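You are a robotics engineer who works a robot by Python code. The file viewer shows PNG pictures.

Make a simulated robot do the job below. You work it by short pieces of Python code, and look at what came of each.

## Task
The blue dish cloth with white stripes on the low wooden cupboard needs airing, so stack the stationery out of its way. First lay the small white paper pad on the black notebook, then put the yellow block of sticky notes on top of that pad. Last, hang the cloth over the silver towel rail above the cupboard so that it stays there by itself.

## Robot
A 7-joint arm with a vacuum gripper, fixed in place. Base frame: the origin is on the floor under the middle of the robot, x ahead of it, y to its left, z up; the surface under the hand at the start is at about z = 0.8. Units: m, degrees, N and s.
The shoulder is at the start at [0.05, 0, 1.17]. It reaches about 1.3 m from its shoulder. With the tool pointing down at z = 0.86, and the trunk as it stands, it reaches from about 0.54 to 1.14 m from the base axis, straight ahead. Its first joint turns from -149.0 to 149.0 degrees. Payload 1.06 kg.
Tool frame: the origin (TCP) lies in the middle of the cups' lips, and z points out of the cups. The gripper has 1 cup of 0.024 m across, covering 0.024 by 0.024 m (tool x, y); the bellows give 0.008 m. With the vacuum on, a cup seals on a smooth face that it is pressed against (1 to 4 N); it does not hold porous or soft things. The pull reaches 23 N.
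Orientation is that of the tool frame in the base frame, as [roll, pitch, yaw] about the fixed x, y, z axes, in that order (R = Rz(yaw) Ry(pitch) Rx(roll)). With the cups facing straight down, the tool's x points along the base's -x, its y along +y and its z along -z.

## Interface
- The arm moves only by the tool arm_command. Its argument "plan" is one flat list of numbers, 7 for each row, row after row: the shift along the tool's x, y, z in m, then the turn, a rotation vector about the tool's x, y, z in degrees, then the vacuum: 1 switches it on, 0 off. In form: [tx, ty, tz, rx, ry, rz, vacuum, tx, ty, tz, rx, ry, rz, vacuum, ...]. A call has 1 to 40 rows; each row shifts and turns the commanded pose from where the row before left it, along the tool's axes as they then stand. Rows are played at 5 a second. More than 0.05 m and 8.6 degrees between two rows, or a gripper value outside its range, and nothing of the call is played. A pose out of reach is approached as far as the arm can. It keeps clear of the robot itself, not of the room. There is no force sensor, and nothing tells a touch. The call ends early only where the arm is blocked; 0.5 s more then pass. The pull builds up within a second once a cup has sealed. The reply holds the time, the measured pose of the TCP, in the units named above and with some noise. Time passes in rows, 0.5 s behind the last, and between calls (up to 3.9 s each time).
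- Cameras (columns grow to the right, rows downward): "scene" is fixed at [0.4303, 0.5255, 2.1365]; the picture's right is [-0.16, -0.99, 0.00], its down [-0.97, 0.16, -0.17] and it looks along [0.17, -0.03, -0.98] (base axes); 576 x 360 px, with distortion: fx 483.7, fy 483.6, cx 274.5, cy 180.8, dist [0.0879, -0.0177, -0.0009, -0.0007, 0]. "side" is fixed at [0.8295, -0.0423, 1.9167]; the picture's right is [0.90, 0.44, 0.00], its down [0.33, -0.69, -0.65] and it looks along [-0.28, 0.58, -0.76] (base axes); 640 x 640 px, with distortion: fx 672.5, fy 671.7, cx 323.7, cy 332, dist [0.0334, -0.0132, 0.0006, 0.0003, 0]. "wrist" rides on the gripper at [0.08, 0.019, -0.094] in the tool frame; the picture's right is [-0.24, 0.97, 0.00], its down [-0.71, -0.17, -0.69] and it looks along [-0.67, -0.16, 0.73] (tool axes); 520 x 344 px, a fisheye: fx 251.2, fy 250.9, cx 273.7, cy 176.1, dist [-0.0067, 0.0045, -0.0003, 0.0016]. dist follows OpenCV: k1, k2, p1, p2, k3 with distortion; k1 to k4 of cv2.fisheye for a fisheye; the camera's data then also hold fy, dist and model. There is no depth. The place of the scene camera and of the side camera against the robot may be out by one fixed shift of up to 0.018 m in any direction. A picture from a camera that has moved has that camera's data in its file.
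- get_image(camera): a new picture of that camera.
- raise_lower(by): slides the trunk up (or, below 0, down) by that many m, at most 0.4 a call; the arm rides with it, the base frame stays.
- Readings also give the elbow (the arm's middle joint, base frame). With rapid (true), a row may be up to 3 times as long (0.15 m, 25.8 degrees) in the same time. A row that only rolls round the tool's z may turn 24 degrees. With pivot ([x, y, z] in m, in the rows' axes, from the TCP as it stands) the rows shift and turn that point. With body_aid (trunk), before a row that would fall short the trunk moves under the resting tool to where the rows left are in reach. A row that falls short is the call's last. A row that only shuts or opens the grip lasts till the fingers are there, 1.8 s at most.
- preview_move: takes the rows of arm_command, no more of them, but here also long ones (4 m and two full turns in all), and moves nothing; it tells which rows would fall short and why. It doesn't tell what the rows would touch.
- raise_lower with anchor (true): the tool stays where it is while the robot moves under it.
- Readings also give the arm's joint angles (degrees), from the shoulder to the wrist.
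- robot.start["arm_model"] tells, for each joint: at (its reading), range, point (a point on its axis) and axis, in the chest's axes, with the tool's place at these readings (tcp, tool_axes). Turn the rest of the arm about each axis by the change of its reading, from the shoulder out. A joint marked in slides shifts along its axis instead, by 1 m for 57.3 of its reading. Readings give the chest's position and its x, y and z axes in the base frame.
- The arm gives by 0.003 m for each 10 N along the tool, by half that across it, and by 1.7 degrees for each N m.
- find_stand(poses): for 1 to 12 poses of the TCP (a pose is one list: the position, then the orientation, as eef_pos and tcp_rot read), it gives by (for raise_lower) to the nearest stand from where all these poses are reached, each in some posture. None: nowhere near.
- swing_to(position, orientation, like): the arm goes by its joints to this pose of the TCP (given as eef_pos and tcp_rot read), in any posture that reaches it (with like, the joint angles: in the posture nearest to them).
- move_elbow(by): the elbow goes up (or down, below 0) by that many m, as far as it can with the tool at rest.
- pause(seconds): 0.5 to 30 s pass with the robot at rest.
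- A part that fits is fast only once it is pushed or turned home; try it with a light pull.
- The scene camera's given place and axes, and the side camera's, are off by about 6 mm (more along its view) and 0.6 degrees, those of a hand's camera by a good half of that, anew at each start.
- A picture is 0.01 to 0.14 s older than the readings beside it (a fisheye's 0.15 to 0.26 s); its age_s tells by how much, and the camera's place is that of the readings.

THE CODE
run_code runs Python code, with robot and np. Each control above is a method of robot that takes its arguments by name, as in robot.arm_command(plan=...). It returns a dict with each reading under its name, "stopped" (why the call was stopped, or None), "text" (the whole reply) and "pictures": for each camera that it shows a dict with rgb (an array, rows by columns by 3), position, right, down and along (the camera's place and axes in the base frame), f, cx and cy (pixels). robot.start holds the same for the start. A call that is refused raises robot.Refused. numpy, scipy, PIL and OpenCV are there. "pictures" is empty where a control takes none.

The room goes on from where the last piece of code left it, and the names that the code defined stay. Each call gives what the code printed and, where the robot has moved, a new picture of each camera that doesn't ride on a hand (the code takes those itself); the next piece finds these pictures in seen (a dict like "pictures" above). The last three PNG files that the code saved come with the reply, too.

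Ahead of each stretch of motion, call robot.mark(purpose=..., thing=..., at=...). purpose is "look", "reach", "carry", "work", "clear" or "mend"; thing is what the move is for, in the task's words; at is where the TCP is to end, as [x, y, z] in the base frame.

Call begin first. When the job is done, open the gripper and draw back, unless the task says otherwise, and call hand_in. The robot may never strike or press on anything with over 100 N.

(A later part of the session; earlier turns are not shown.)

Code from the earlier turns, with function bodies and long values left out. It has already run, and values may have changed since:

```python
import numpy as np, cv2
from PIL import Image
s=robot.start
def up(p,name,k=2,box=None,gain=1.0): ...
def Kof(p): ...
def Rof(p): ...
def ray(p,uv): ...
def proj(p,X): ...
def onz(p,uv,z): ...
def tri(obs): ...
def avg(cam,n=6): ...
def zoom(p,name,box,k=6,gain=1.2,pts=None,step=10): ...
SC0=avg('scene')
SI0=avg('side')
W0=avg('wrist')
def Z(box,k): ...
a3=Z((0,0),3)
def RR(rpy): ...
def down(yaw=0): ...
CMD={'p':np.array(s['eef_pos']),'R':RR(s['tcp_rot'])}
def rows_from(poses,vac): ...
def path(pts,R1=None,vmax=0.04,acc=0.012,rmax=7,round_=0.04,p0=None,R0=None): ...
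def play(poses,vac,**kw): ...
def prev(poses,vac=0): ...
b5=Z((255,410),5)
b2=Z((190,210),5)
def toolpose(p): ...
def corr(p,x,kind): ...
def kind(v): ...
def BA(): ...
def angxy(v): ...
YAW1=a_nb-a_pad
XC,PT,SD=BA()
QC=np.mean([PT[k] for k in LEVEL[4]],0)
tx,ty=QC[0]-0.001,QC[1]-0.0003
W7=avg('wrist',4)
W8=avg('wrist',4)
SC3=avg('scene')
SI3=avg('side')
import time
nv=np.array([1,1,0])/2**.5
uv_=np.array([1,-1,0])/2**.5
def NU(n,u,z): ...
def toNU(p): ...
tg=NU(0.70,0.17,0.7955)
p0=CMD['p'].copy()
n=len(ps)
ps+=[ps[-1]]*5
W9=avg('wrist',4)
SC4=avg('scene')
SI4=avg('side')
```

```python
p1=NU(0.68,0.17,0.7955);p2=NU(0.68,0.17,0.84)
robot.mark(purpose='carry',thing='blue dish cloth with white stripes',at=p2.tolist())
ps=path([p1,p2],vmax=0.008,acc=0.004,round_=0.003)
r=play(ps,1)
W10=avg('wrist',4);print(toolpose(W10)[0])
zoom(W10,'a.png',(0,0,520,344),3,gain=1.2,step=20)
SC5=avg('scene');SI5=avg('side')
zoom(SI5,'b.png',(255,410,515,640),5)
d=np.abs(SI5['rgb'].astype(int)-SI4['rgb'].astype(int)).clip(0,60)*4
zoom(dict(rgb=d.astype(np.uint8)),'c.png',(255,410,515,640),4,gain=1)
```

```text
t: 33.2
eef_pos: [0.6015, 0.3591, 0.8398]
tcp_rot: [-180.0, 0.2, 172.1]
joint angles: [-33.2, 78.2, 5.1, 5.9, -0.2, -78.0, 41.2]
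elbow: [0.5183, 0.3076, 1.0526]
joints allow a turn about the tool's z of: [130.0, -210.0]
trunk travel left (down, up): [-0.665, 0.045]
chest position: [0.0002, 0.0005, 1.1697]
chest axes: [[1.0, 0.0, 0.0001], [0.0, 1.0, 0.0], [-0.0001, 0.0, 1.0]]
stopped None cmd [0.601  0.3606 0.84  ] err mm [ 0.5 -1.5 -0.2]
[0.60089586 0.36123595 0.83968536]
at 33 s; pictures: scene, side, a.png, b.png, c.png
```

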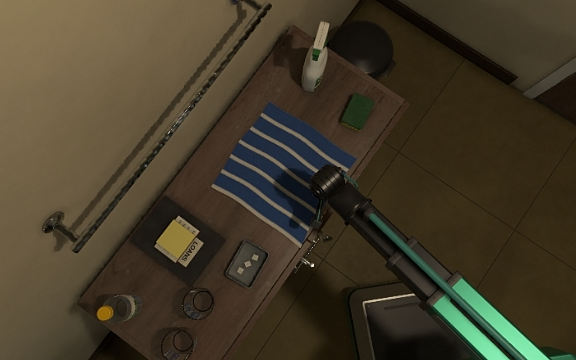

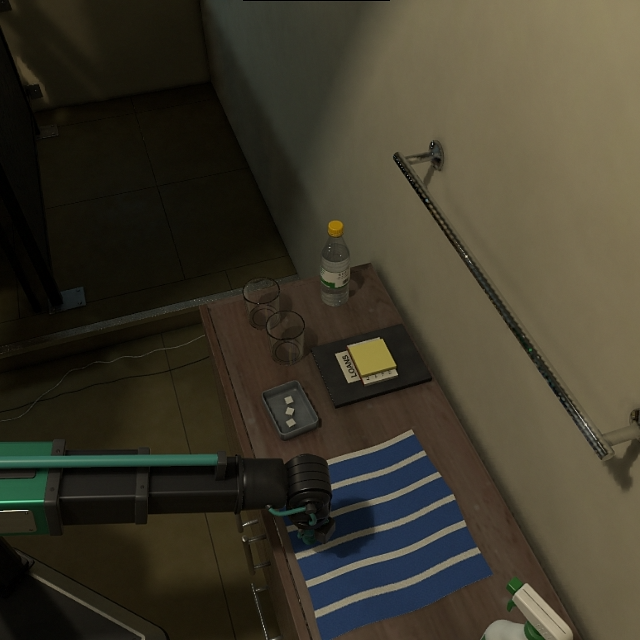

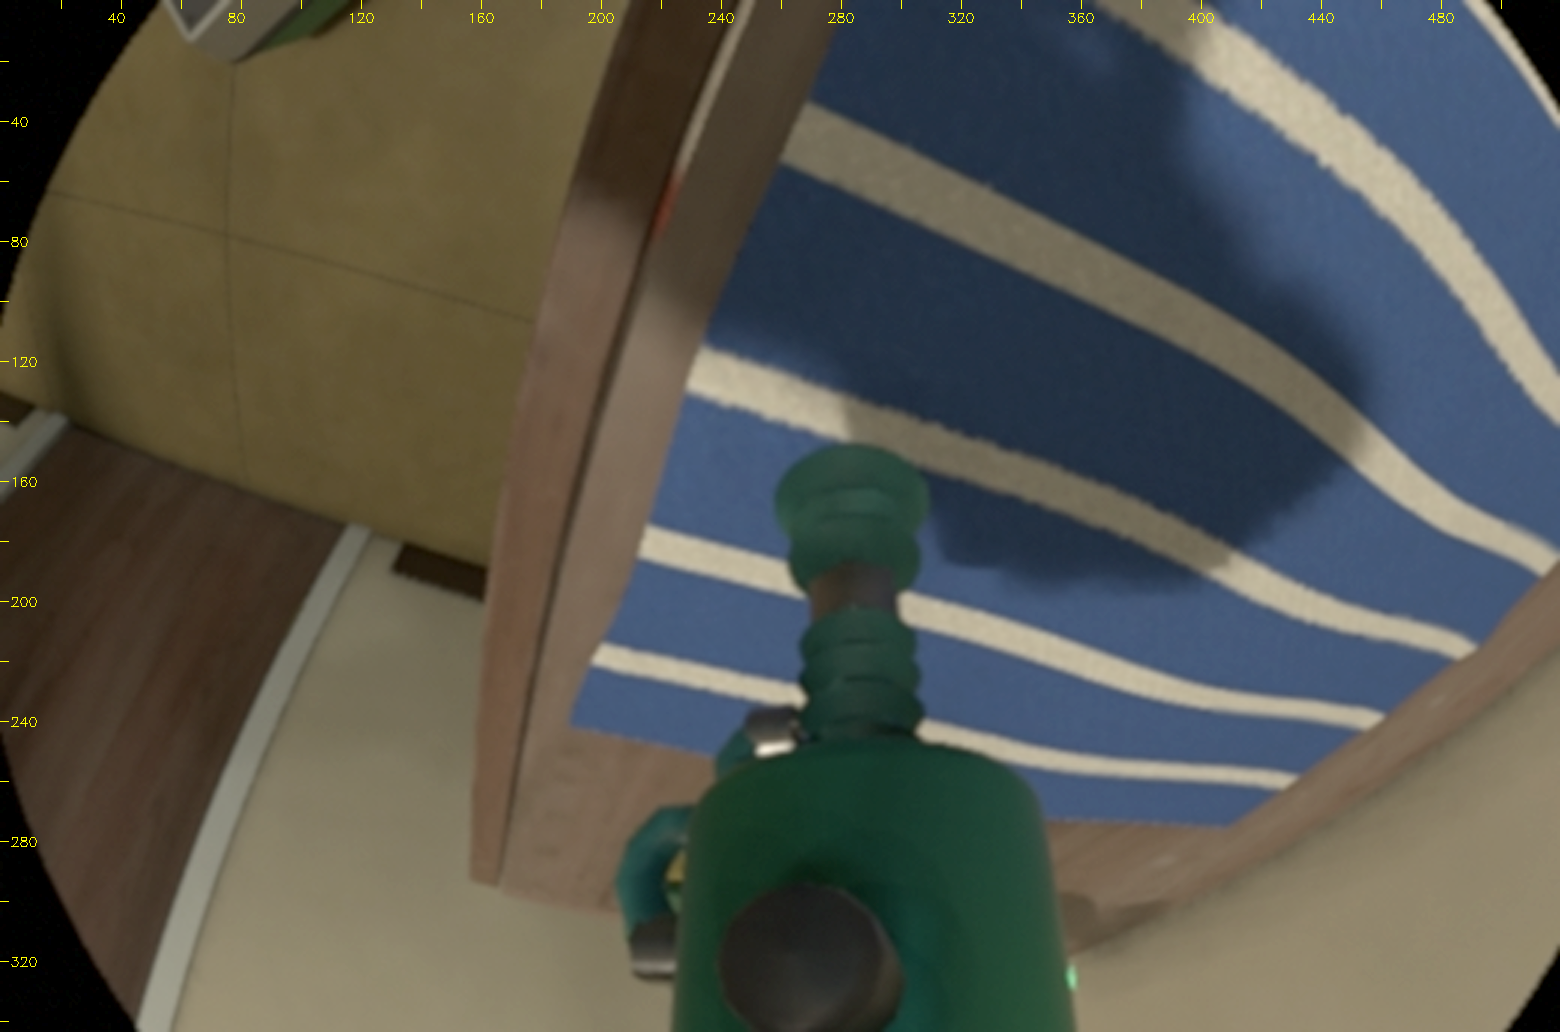

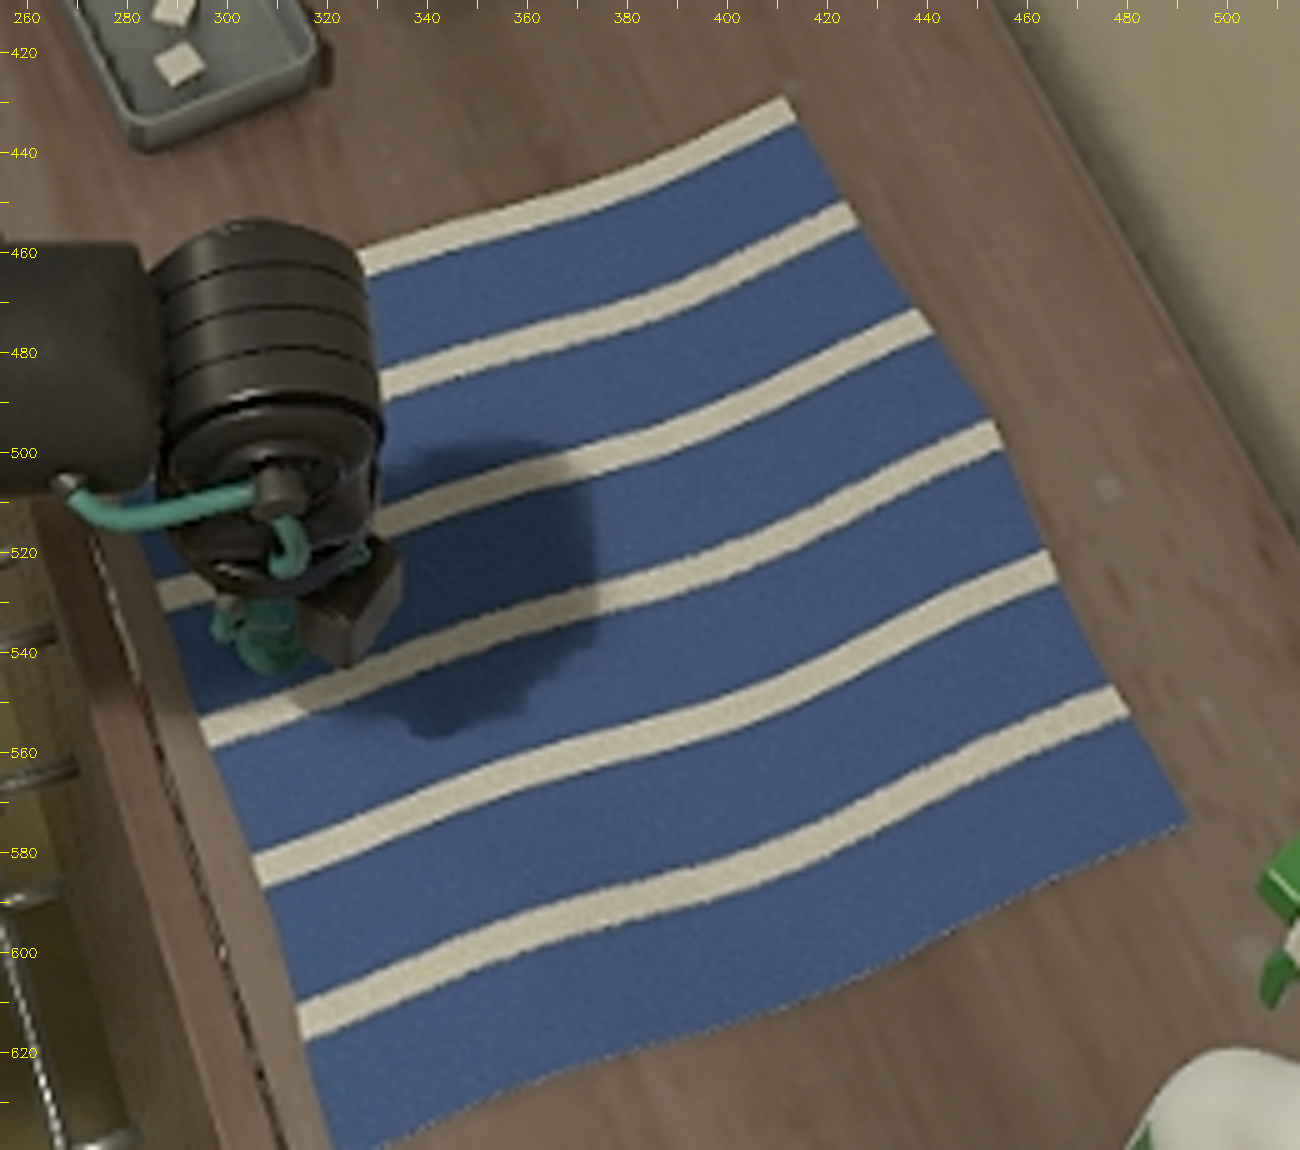

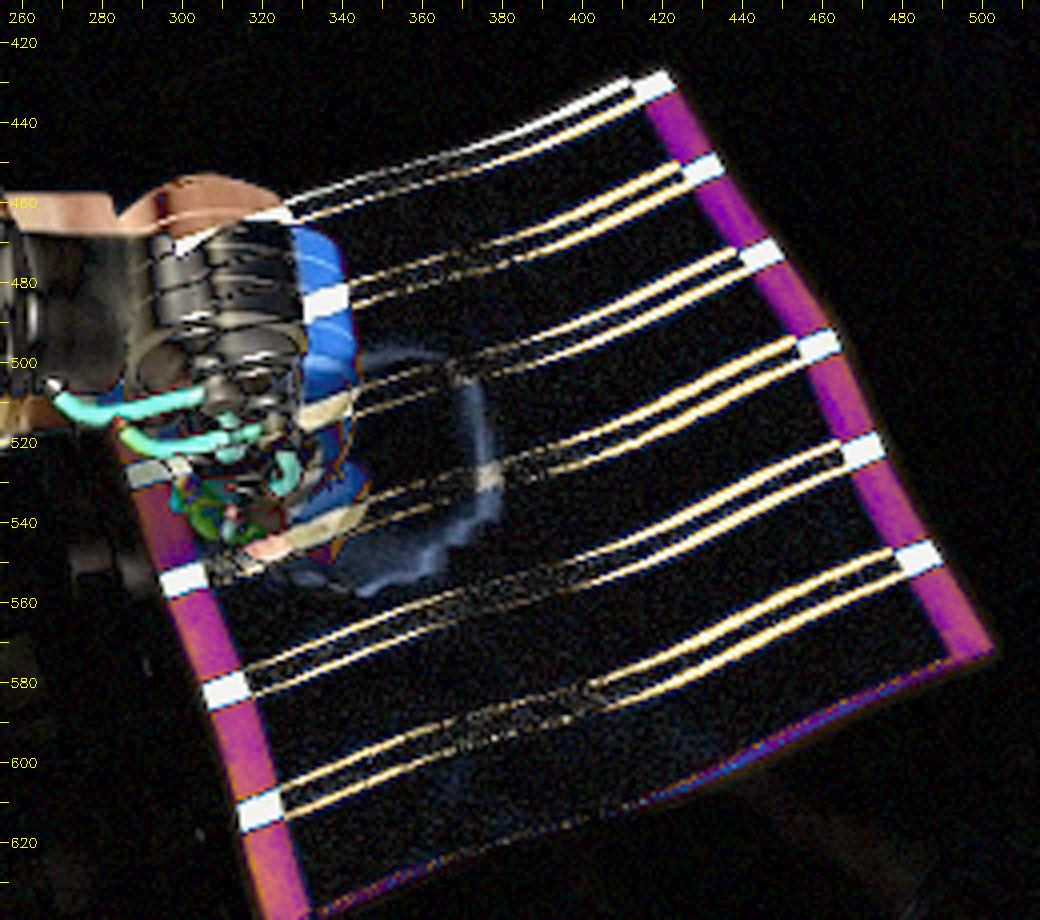

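```python
import shutil,os,importlib.util
print(shutil.which('gcc'),shutil.which('cc'),os.cpu_count(),[(m,importlib.util.find_spec(m) is not None) for m in('numba','matplotlib')])
sc=corr(SC0,XC,'sc');si=corr(SI0,XC,'si');w0=corr(W0,XC,'w')
zoom(SI0,'a.png',(380,0,490,180),7,gain=1.6)
zoom(SC4,'b.png',(215,0,320,70),10,gain=1.4)
zoom(SC4,'c.png',(30,195,140,320),9,gain=1.4)
P0=np.array(s['eef_pos'])
for d in (0,.02,.04,.06,.08,.1,.12,.15): print(d,proj(si,P0+[0,0,d]).round(1), (672/np.dot(P0+[0,0,d]-si['position'],si['along'])/1000).round(3))
```

```text
None None 2 [('numba', False), ('matplotlib', False)]
0 [426.6 128.8] 0.748
0.02 [428.4 115.3] 0.761
0.04 [430.2 101.5] 0.774
0.06 [432.2  87. ] 0.788
0.08 [434.2  72.1] 0.802
0.1 [436.3  56.6] 0.817
0.12 [438.5  40.4] 0.833
0.15 [441.9  15. ] 0.857
at 33 s; pictures: a.png, b.png, c.png
```

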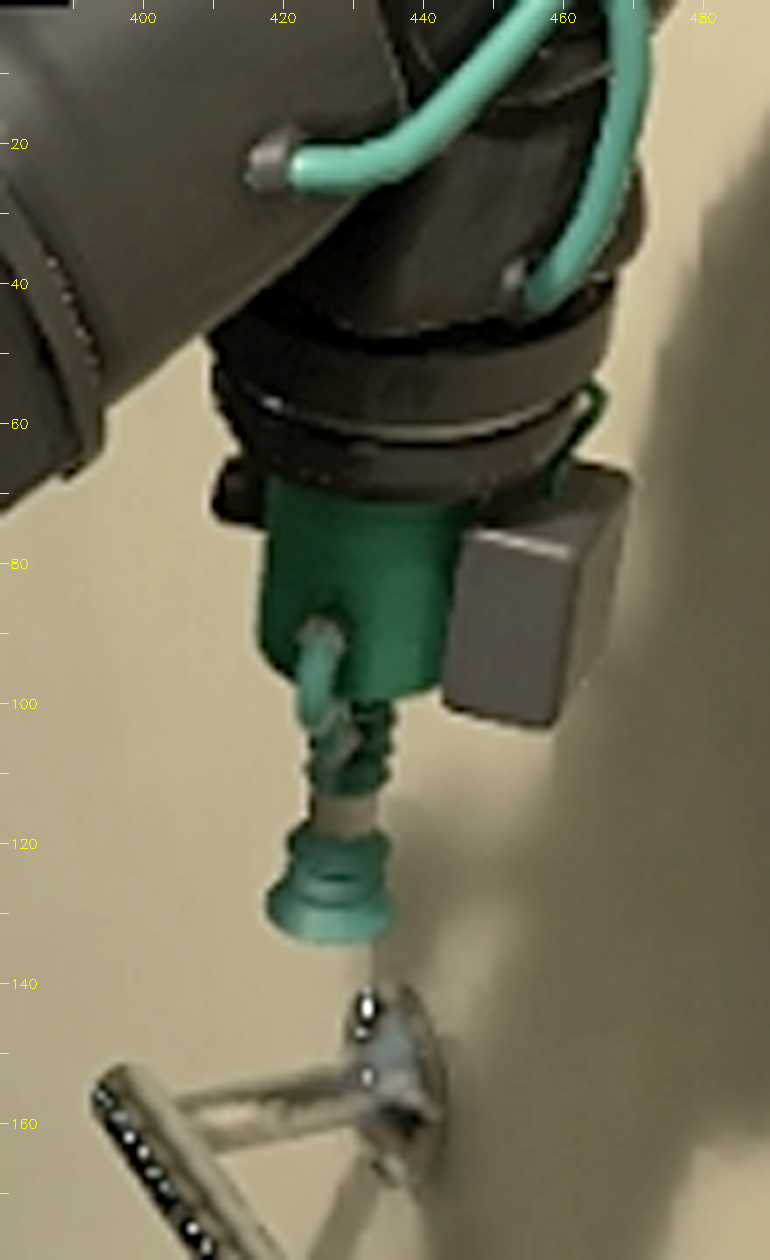

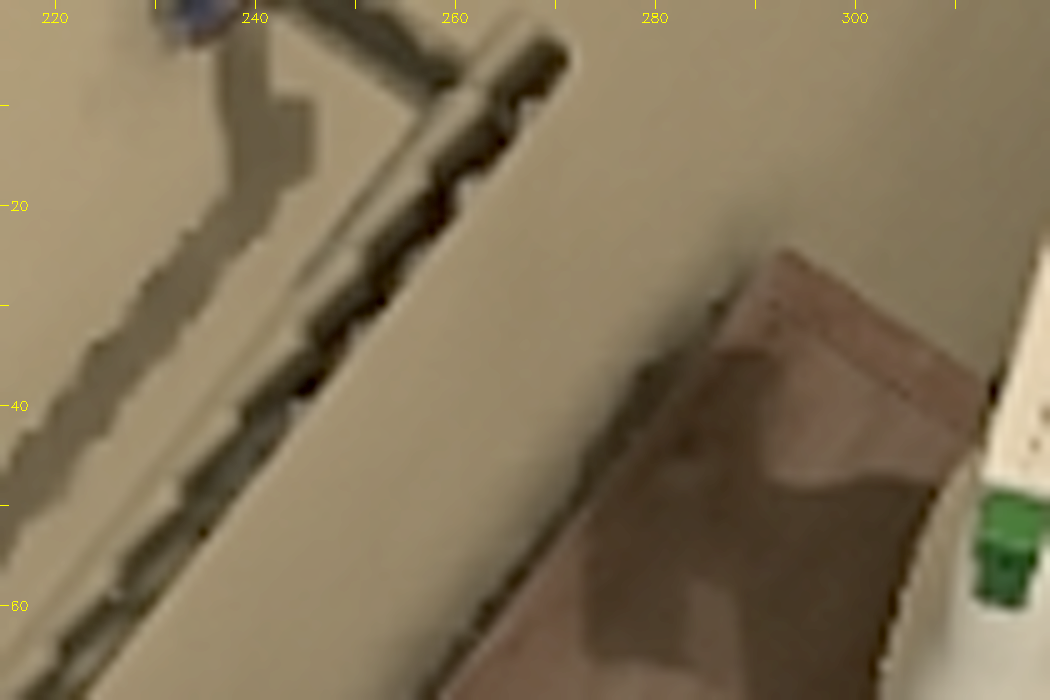

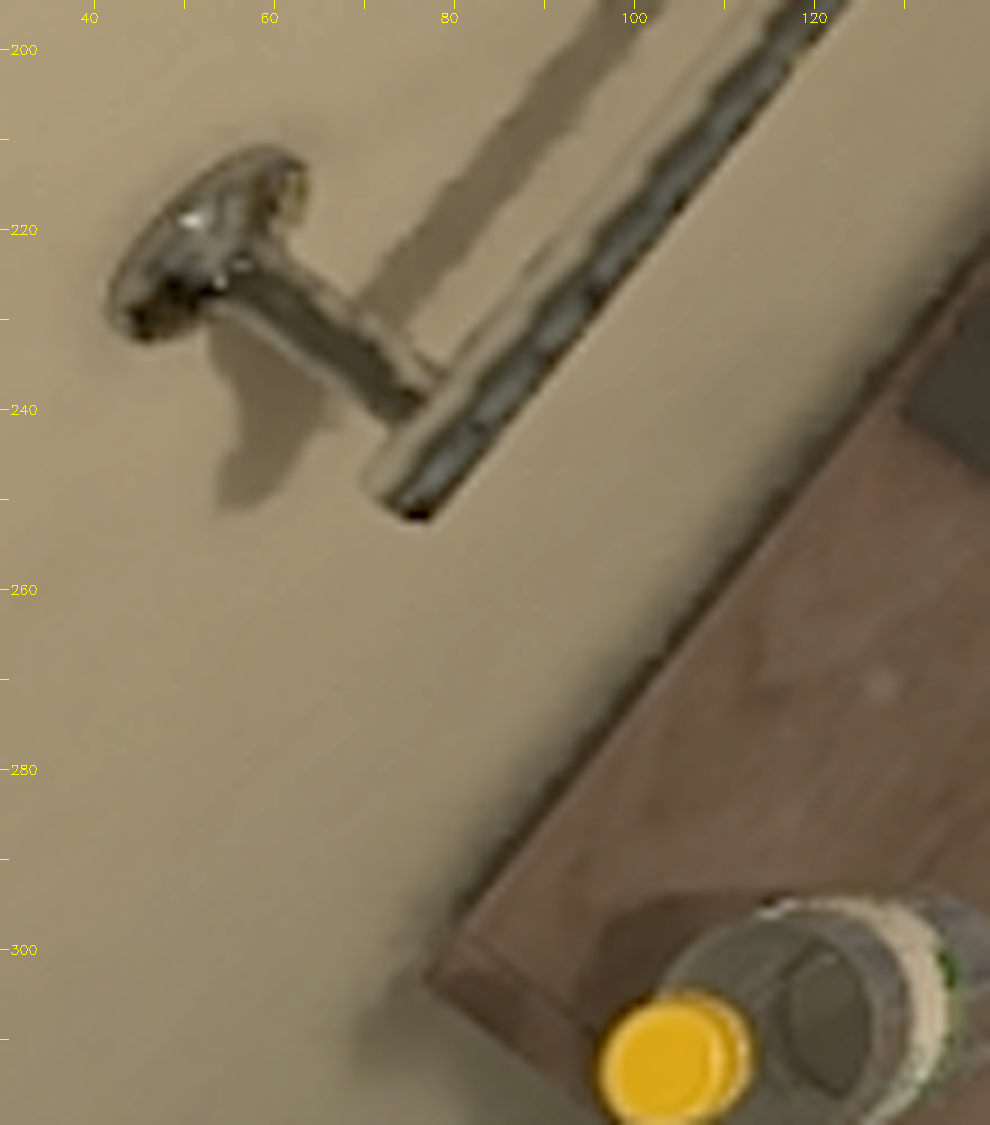

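```python
a=Z((380,0),7);b=Z((215,0),10);c=Z((30,195),9);c3=Z((380,60),3)
def T(o):
    X,e=tri(o);return toNU(X).round(4),e
print('rail0',T([(sc,c(398,500)),(si,a(112,1078))]))
print('rail1',T([(sc,b(543,38)),(si,c3(686,1190))]))
print('mount0',T([(sc,c(203,243)),(si,a(400,1085))]))
print('mount0 by z',toNU(onz(sc,c(203,243),1.245)))
print('back edge sc',[toNU(onz(sc,u,0.7985)).round(4) for u in (c(425,977),c(890,405),b(782,248),b(450,690))])
print('back edge si',[toNU(onz(si,u,0.7985)).round(4) for u in (b2(905,263),b2(1209,820),b5(1000,10),b5(1295,520))])
print('shadow edge sc',[toNU(onz(sc,u,0.7985)).round(4) for u in (b(610,395),b(470,615))])
# floor/wall joint
for p,us in((si,[a3(0,0)*0+[297,277],[226,128],[210,84]]),):
    print('floor joint',[toNU(onz(p,u,0.0)).round(4) for u in us])
print('cloth now',[toNU(onz(si,u,0.80)).round(4) for u in (b5(783,95),b5(1192,819),b5(298,1020),b5(198,735))])
print('spray top',T([(sc,a3(950,160)),(si,Z((0,0),2)(1030,1170))]))
```

```text
rail0 (array([ 0.9808, -0.2531,  1.2489]), [[0.2, 0.2], [0.3, -0.1]])
rail1 (array([0.9819, 0.3576, 1.2456]), [[-0.2, -0.4], [-0.7, 0.1]])
mount0 (array([ 1.0499, -0.2368,  1.2413]), [[-0.0, -0.1], [-0.0, -0.0]])
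mount0 by z [ 1.04831372 -0.23615227  1.245     ]
back edge sc [array([ 1.0373, -0.4478,  0.7985]), array([ 1.0335, -0.2378,  0.7985]), array([1.036 , 0.5522, 0.7985]), array([1.0352, 0.3814, 0.7985])]
back edge si [array([ 1.0378, -0.4479,  0.7985]), array([ 1.0343, -0.0975,  0.7985]), array([1.0378, 0.0031, 0.7985]), array([1.0403, 0.2316, 0.7985])]
shadow edge sc [array([1.0507, 0.4842, 0.7985]), array([1.0441, 0.4038, 0.7985])]
floor joint [array([ 1.0719, -1.219 ,  0.    ]), array([ 1.0543, -2.3317,  0.    ]), array([ 1.0726, -2.7625,  0.    ])]
cloth now [array([0.9397, 0.0118, 0.8   ]), array([0.9537, 0.3148, 0.8   ]), array([0.6503, 0.2785, 0.8   ]), array([0.6478, 0.1791, 0.8   ])]
spray top (array([0.8781, 0.4065, 1.0623]), [[-0.2, -0.3], [-0.7, 0.1]])
at 33 s; pictures: none, as the robot has not moved
```

```python
src=r'''
import numpy as np, cv2
from scipy.spatial import cKDTree
from scipy.spatial.transform import Rotation as Rot
# own planning model; axes: n (to wall), w (=-u, left), z
ZT=0.7985;NF=0.614;NB=1.036;NW=1.053;RN=0.9815;RZ=1.246;RR=0.009
def toolR(pitch,yaw=0,roll=0):
    # pitch: + up; roll 0: camera (tool x) on top
    B=np.array([[0,0,1.],[0,-1,0],[1,0,0]])
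    return (Rot.from_euler('z',yaw,degrees=True)*Rot.from_euler('y',-pitch,degrees=True)).as_matrix()@B@Rot.from_euler('z',roll,degrees=True).as_matrix()
CAPS=[((0,0,-.015),(0,0,-.055),.008),((0,0,-.07),(0,0,-.1),.02),((-.03,0,-.068),(-.03,0,-.085),.014),((0,0,-.125),(0,0,-.193),.035),((.08,.019,-.1),(.085,.02,-.106),.016),((.03,.007,-.14),(.08,.019,-.11),.007)]
FIX=[((RN,.254,RZ),(RN,-.357,RZ),RR),((RN,.236,RZ),(NW,.236,RZ),.008),((RN,-.338,RZ),(NW,-.338,RZ),.008)]
class Sim:
    def __init__(s,N=21,c=.015,mu_t=.5,mu_c=1.,mu_r=.5,selfc=True,n0=.645,u0=.018,seed=0,shear=1.,extra=(),dt=.001):
        s.N=N;s.h=h=.3/(N-1);rng=np.random.default_rng(seed)
        i,j=np.meshgrid(np.arange(N),np.arange(N),indexing='ij')
        s.x=np.stack([n0+i*h,-(u0+j*h),ZT+.002+0*i],-1)+rng.normal(0,.0004,(N,N,3))
        s.v=np.zeros_like(s.x);s.c=c;s.mu_t,s.mu_c,s.mu_r=mu_t,mu_c,mu_r;s.selfc=selfc;s.dt=dt
        idx=np.arange(N*N).reshape(N,N);s.groups=[]
        for o in(0,1):
            s.groups+=[(idx[o:-1:2].ravel(),idx[o+1::2].ravel(),h,1.),(idx[:,o:-1:2].ravel(),idx[:,o+1::2].ravel(),h,1.)]
        for o in(0,1):
            s.groups+=[(idx[o:-1:2,:-1].ravel(),idx[o+1::2,1:].ravel(),h*2**.5,shear*.3),(idx[o:-1:2,1:].ravel(),idx[o+1::2,:-1].ravel(),h*2**.5,shear*.3)]
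        s.ij=np.c_[i.ravel(),j.ravel()];s.pin=None;s.k=0;s.pairs=np.zeros((0,2),int)
        s.pose=None;s.fix=[(np.array(a),np.array(b),r) for a,b,r in list(FIX)+list(extra)];s.shots=[]
    def fric(s,X,X0,m,nrm,pen,mu,vel=0):
        d=X[m]-X0[m]-vel;d-=nrm*(d*nrm).sum(1)[:,None];l=np.sqrt((d*d).sum(1))+1e-12
        X[m]+=nrm*pen[:,None]-d*np.minimum(1,mu*pen/l)[:,None]
    def cap(s,X,X0,a,b,r,mu,mv=None):
        ab=b-a;t=np.clip((X-a)@ab/(ab@ab),0,1);d=X-a-t[:,None]*ab;l=np.sqrt((d*d).sum(1));m=np.nonzero(l<r)[0]
        if len(m): s.fric(X,X0,m,d[m]/l[m,None],r-l[m],mu,0 if mv is None else mv(X[m]))
    def step(s,P,R):
        dt=s.dt;x=s.x;h=s.h;N=s.N
        P0,R0=s.pose;s.pose=(P,R)
        k=9.81*s.c**3/h**4;a=np.zeros_like(x);y=x+s.v*.004
        d=y[2:]-2*y[1:-1]+y[:-2];a[2:]-=d;a[1:-1]+=2*d;a[:-2]-=d
        d=y[:,2:]-2*y[:,1:-1]+y[:,:-2];a[:,2:]-=d;a[:,1:-1]+=2*d;a[:,:-2]-=d
        d=2*(y[1:,1:]-y[1:,:-1]-y[:-1,1:]+y[:-1,:-1]);a[1:,1:]-=d;a[:-1,:-1]-=d;a[1:,:-1]+=d;a[:-1,1:]+=d
        a*=k;a[...,2]-=9.81
        s.v=(s.v+a*dt)*(1-2.5*dt);X0=x.reshape(-1,3);X=X0+s.v.reshape(-1,3)*dt
        mv=lambda Q:(Q-P)-((Q-P)@R)@R0.T+(P-P0)
        if s.pin is not None: X[s.pin[0]]=P+s.pin[1]@(R if s.pin[2] else np.eye(3)).T
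        for A,B,L,st in s.groups:
            d=X[B]-X[A];l=np.sqrt((d*d).sum(1));d*=(st*.5*(1-L/l))[:,None];X[A]+=d;X[B]-=d
        if s.selfc:
            D=.75*h
            if s.k%8==0:
                p=cKDTree(X).query_pairs(D+.006,output_type='ndarray');s.pairs=p[np.abs(s.ij[p[:,0]]-s.ij[p[:,1]]).max(1)>1]
            if len(s.pairs):
                A,B=s.pairs.T;d=X[B]-X[A];l=np.sqrt((d*d).sum(1));m=l<D
                if m.any():
                    A,B,n,pen=A[m],B[m],d[m]/l[m,None],D-l[m]
                    t=(X[B]-X0[B])-(X[A]-X0[A]);t-=n*(t*n).sum(1)[:,None];tl=np.sqrt((t*t).sum(1))+1e-12
                    c=.25*(n*pen[:,None]-t*np.minimum(1,.3*pen/tl)[:,None]);np.add.at(X,B,c);np.add.at(X,A,-c)
        pr=.004
        lo,hi=X.min(0)-.05,X.max(0)+.05
        if (P>lo-.2).all() and (P<hi+.2).all():
            L=(X-P)@R;rad=np.hypot(L[:,0],L[:,1])+1e-9;dr=rad-.009;dz=np.abs(L[:,2]+.006)-.003
            o=np.hypot(np.maximum(dr,0),np.maximum(dz,0));m=np.nonzero(o<.003+pr)[0]
            if len(m):
                g=np.c_[L[m,:2]/rad[m,None]*np.maximum(dr[m],0)[:,None],np.sign(L[m,2]+.006)*(np.maximum(dz[m],0)+1e-7)];g/=np.linalg.norm(g,axis=1)[:,None]
                s.fric(X,X0,m,g@R.T,np.minimum(.003+pr-o[m],.002),s.mu_c,mv(X[m]))
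            for q,(a_,b_,r) in enumerate(CAPS): s.cap(X,X0,P+R@a_,P+R@b_,r+pr,s.mu_c if q==0 else s.mu_t,mv)
        for a_,b_,r in s.fix:
            if (np.minimum(a_,b_)<hi).all() and (np.maximum(a_,b_)>lo).all(): s.cap(X,X0,a_,b_,r+pr,s.mu_r)
        if lo[2]<ZT:
            cn=(NF+NB)/2;e=.006;dn=np.abs(X[:,0]-cn)-((NB-NF)/2-e);dz=X[:,2]-(ZT-e)
            o=np.hypot(np.maximum(dn,0),np.maximum(dz,0));m=np.nonzero(o<e+.002)[0]
            if len(m):
                g=np.c_[np.sign(X[m,0]-cn)*np.maximum(dn[m],0),0*dn[m],np.maximum(dz[m],0)+1e-9];g/=np.linalg.norm(g,axis=1)[:,None]
                s.fric(X,X0,m,g,e+.002-o[m],s.mu_t)
        m=np.nonzero(X[:,0]>NW-.002)[0]
        if len(m): s.fric(X,X0,m,np.tile([-1.,0,0],(len(m),1)),X[m,0]-NW+.002,s.mu_t)
        X[:,2]=np.maximum(X[:,2],.3)
        if s.pin is not None: X[s.pin[0]]=P+s.pin[1]@(R if s.pin[2] else np.eye(3)).T
        s.v=((X-X0)/dt).reshape(N,N,3);s.x=X.reshape(N,N,3);s.k+=1
    def put(s,q): s.q=np.array(q,float);s.pose=(np.array([q[0],-q[1],q[2]]),toolR(*q[3:]))
    def go(s,q,T):
        q=np.array(q,float);q0=s.q;n=int(T/s.dt)
        f=(np.arange(n)+1)/n;f=f*f*(3-2*f);Q=q0+(q-q0)*f[:,None]
        B=np.array([[0,0,1.],[0,-1,0],[1,0,0]])
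        Rs=Rot.from_euler('ZY',np.c_[Q[:,4],-Q[:,3]],degrees=True).as_matrix()@B@Rot.from_euler('z',Q[:,5:6],degrees=True).as_matrix()
        for a,R in zip(Q,Rs): s.step(np.array([a[0],-a[1],a[2]]),R)
        s.q=q
    def wait(s,T): s.go(s.q,T)
    def pinch(s,cnt=3,at=None,rot=False):
        X=s.x.reshape(-1,3);P,R=s.pose;m=np.argsort(np.linalg.norm(X-(P if at is None else at),axis=1))[:cnt]
        s.pin=(m,(X[m]-P)@(R if rot else np.eye(3)),rot)
    def free(s): s.pin=None
    def shot(s,label='',sz=250,span=.5):
        X=s.x;c=X.reshape(-1,3).mean(0);ims=[];P,R=s.pose;N=s.N
        for az,el in((90,0),(35,25)):
            az,el=np.radians([az,el]);f=np.array([np.cos(az)*np.cos(el),np.sin(az)*np.cos(el),-np.sin(el)]);r=np.array([np.sin(az),-np.cos(az),0]);d=np.cross(f,r)
            pj=lambda p:np.stack([(p-c)@r,(p-c)@d],-1)*sz/span+sz/2
            im=np.full((sz,sz,3),255,np.uint8);it=[]
            for w in(-.55,c[1],.45):
                cv2.polylines(im,[pj(np.array([[NF,w,.3],[NF,w,ZT],[NB,w,ZT],[NB,w,.3]])).astype(np.int32),pj(np.array([[NW,w,.3],[NW,w,1.8]])).astype(np.int32)],False,(150,100,60),1)
            for n_ in(NF,NB): cv2.polylines(im,[pj(np.array([[n_,-.55,ZT],[n_,.45,ZT]])).astype(np.int32)],False,(150,100,60),1)
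            for i in range(N-1):
                for j in range(N-1):
                    Q=np.array([X[i,j],X[i+1,j],X[i+1,j+1],X[i,j+1]]);nn=np.cross(Q[2]-Q[0],Q[3]-Q[1]);sh=abs(nn@f)/(np.linalg.norm(nn)+1e-12)*.5+.5
                    col=np.array([60+190*i/N,110,250-190*i/N])*sh*(1 if j%4 else .8)
                    it.append((Q.mean(0)@f,0,pj(Q),tuple(int(v) for v in col)))
            for a,b,rr,col in [(P+R@a,P+R@b,rr,(0,170,80)) for a,b,rr in CAPS+[((0,0,-.005),(0,0,-.006),.011)]]+[(a,b,rr,(90,90,90)) for a,b,rr in s.fix]:
                for t in np.linspace(0,1,int(np.linalg.norm(b-a)/.006)+2):
                    p=a+(b-a)*t;it.append((p@f,1,pj(p),col,rr))
            it.sort(key=lambda z:-z[0])
            for z in it:
                if z[1]==0: cv2.fillPoly(im,[z[2].round().astype(np.int32)],z[3]);cv2.polylines(im,[z[2].round().astype(np.int32)],True,z[3],1)
                else: cv2.circle(im,tuple(int(v) for v in z[2]),int(z[4]*sz/span+.5),z[3],-1)
            ims.append(im)
        im=np.vstack(ims);cv2.putText(im,label,(3,14),0,.45,(0,0,0),1);s.shots.append(im);return im
'''
open('csim.py','w').write(src)
import sys;sys.path.insert(0,os.getcwd())
import csim,importlib;importlib.reload(csim)
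from csim import Sim,ZT,NF,NW,RN,RZ
def routeW(**kw):
    S=Sim(**kw);S.put([.76,.17,ZT+.013,-45,0,90]);S.wait(.1);S.pinch(2,at=np.array([.752,-.17,ZT]))
    S.go([.93,.17,ZT+.013,-45,0,90],1.5);S.shot('push');S.go([1.032,.17,ZT+.013,-45,0,90],1.2);S.shot('corner');S.free()
    S.go([1.04,.17,ZT+.02,-40,0,90],.3);S.pinch(3,at=S.pose[0]+[.01,0,.005])
    S.go([1.043,.17,.95,-10,0,90],1.5);S.shot('up');S.go([1.04,.17,1.05,35,0,90],1.2);S.shot('tilt');S.free()
    S.go([.9,.17,1.1,45,0,90],1.2);S.wait(.3);S.shot('off');return S
t=time.time();rows=[]
for kw in(dict(c=.012),dict(c=.025)):
    S=routeW(**kw);rows.append(np.hstack(S.shots));print(kw,time.time()-t,S.x[...,2].mean())
Image.fromarray(np.vstack(rows)).save('a.png')
```

```text
{'c': 0.012} 7.555950880050659 0.8145743777330979
{'c': 0.025} 13.123477220535278 0.4118667982778912
at 33 s; pictures: a.png
```

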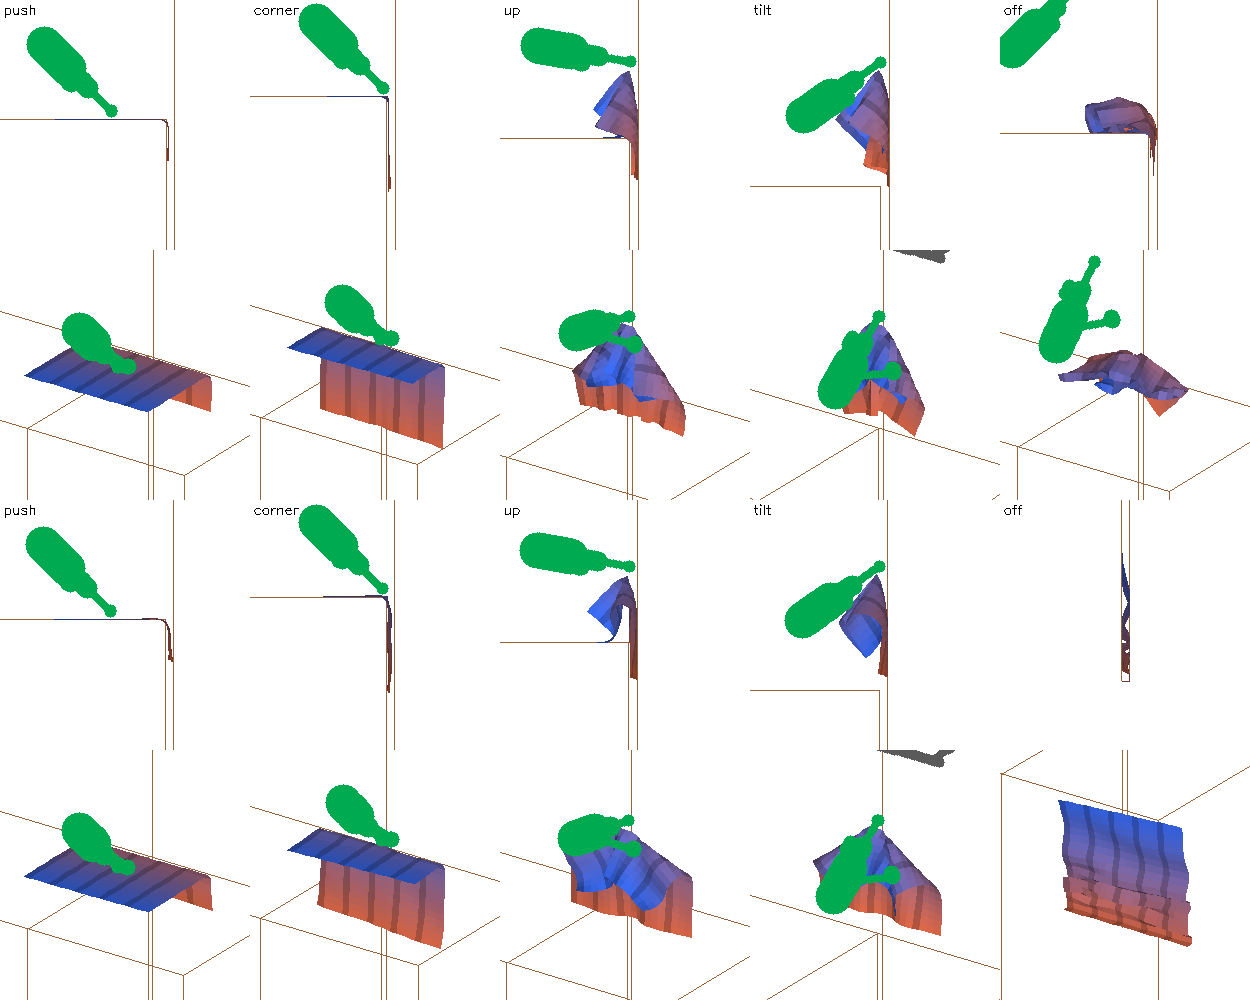

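```python
def routeD(over=.13,pitch=0,roll=0,shots=True,drop=.16,**kw):
    S=Sim(**kw);n1=.645+over+.012
    S.put([n1,.17,ZT+.009,-90,0,roll]);S.wait(.05);S.pinch(4)
    S.go([NF+.012,.17,ZT+.009,-90,0,roll],1.6);S.free();S.go([NF-.03,.17,ZT+.06,-60,0,roll],.5)
    S.go([NF-.06,.17,ZT-.022,pitch,0,roll],.5);S.shot('overhang')
    S.go([NF-.009,.17,ZT-.022,pitch,0,roll],.5);S.pinch(3)
    S.go([NF-.009,.17,ZT-.022-drop,pitch,0,roll],2.5);S.wait(.3);S.shot('down')
    S.go([NF-.013,.17,ZT-.02-drop,50,0,roll],1.);S.shot('tilt');S.free()
    S.go([NF-.08,.17,ZT,60,0,roll],1.2);S.wait(.3);S.shot('off');return S
t=time.time();rows=[]
for kw in(dict(c=.008,selfc=False),dict(c=.012),dict(c=.025),dict(c=.018,mu_t=.35,mu_c=.7)):
    S=routeD(**kw);rows.append(np.hstack(S.shots));print(kw,time.time()-t,S.x[...,2].mean())
Image.fromarray(np.vstack([np.hstack(rows[:2]),np.hstack(rows[2:])])).save('a.png')
```

```text
{'c': 0.008, 'selfc': False} 6.727465867996216 0.7227355798468814
{'c': 0.012} 14.831659078598022 0.7353163800827409
{'c': 0.025} 22.385586738586426 0.7340220894966455
{'c': 0.018, 'mu_t': 0.35, 'mu_c': 0.7} 30.518790006637573 0.7297869345030404
at 33 s; pictures: a.png
```

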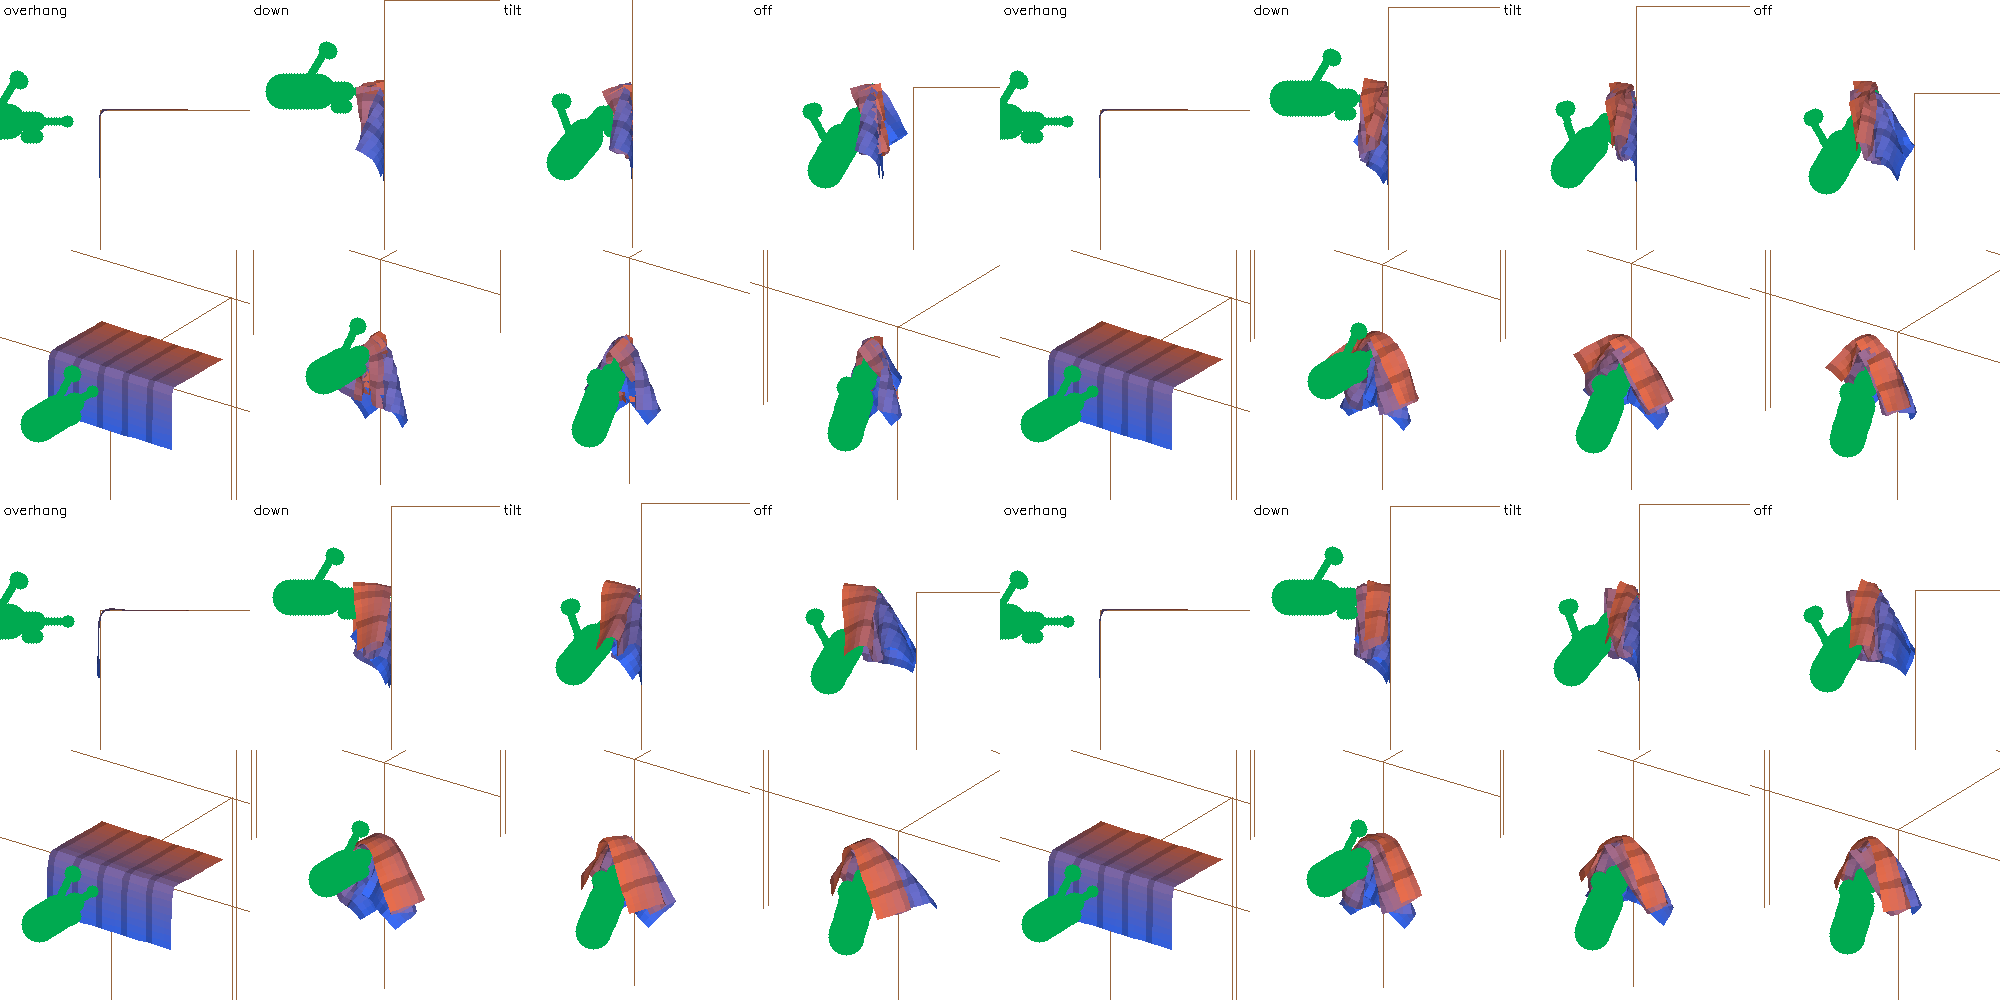

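```python
import copy
PAR=[dict(c=.008,selfc=False),dict(c=.012),dict(c=.025),dict(c=.018,mu_t=.35,mu_c=.7,mu_r=.3),dict(c=.016,selfc=False,mu_t=.6,mu_c=1.3,mu_r=.4,seed=3),dict(c=.012,N=13,mu_r=.35,seed=2)]
HOOK=[]
t=time.time()
for kw in PAR:
    S=routeD(**kw);S.shots=[]
    S.go([.5,.17,1.1,55,0,0],1.0);S.go([.8,.1,1.47,40,-60,0],1.6);S.wait(.3);HOOK.append(S);print(kw,round(time.time()-t),S.x[...,2].mean().round(3))
def score(S):
    X=S.x.reshape(-1,3);return dict(z=X[:,2].mean().round(3),back=(X[:,0]>RN).mean().round(2),top=X[:,2].max().round(3),wid=np.ptp(X[:,1]).round(2))
Image.fromarray(np.hstack([S.shot() for S in HOOK])).save('a.png')
```

```text
{'c': 0.008, 'selfc': False} 10 1.394
{'c': 0.012} 20 1.408
{'c': 0.025} 30 1.408
{'c': 0.018, 'mu_t': 0.35, 'mu_c': 0.7, 'mu_r': 0.3} 42 1.403
{'c': 0.016, 'selfc': False, 'mu_t': 0.6, 'mu_c': 1.3, 'mu_r': 0.4, 'seed': 3} 51 1.395
{'c': 0.012, 'N': 13, 'mu_r': 0.35, 'seed': 2} 59 1.381
at 33 s; pictures: a.png
```

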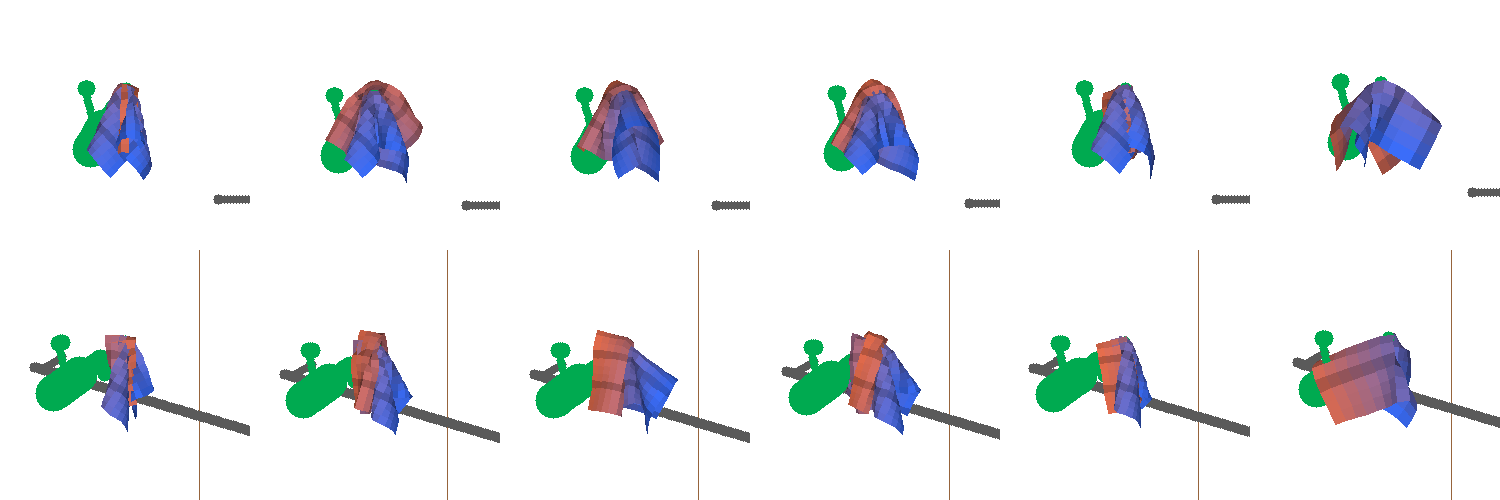

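```python
def handover(S,yaw=-65,dn=.008,p1=15,p2=-55,zt=.035,u=.1):
    S=copy.deepcopy(S);S.shots=[]
    S.go([RN+dn+.01,u,RZ+.22,25,yaw,0],1.2);S.wait(.2);S.shot('above')
    S.go([RN+dn,u,RZ+zt,p1,yaw,0],1.5);S.shot('low')
    S.go([RN+dn,u,RZ+zt-.008,p2,yaw,0],1.3);S.shot('pour')
    d=csim.toolR(-35,yaw)[:,2]*-.14
    S.go([RN+dn+d[0]*.3,u-d[1],RZ+zt+d[2],p2,yaw,0],1.4);S.wait(1.);S.shot('end');return S
rows=[];t=time.time()
for S in HOOK:
    Q=handover(S);rows.append(np.hstack(Q.shots));print(score(Q),round(time.time()-t))
Image.fromarray(np.vstack([np.hstack(rows[i:i+2]) for i in(0,2,4)])).save('b.png')
```

```text
{'z': np.float64(1.3), 'back': np.float64(0.45), 'top': np.float64(1.402), 'wid': np.float64(0.17)} 6
{'z': np.float64(0.816), 'back': np.float64(0.03), 'top': np.float64(0.85), 'wid': np.float64(0.22)} 12
{'z': np.float64(1.065), 'back': np.float64(0.51), 'top': np.float64(1.259), 'wid': np.float64(0.17)} 18
{'z': np.float64(1.287), 'back': np.float64(0.72), 'top': np.float64(1.389), 'wid': np.float64(0.21)} 25
{'z': np.float64(1.273), 'back': np.float64(0.52), 'top': np.float64(1.402), 'wid': np.float64(0.21)} 30
{'z': np.float64(1.224), 'back': np.float64(0.49), 'top': np.float64(1.393), 'wid': np.float64(0.23)} 35
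at 33 s; pictures: b.png
```

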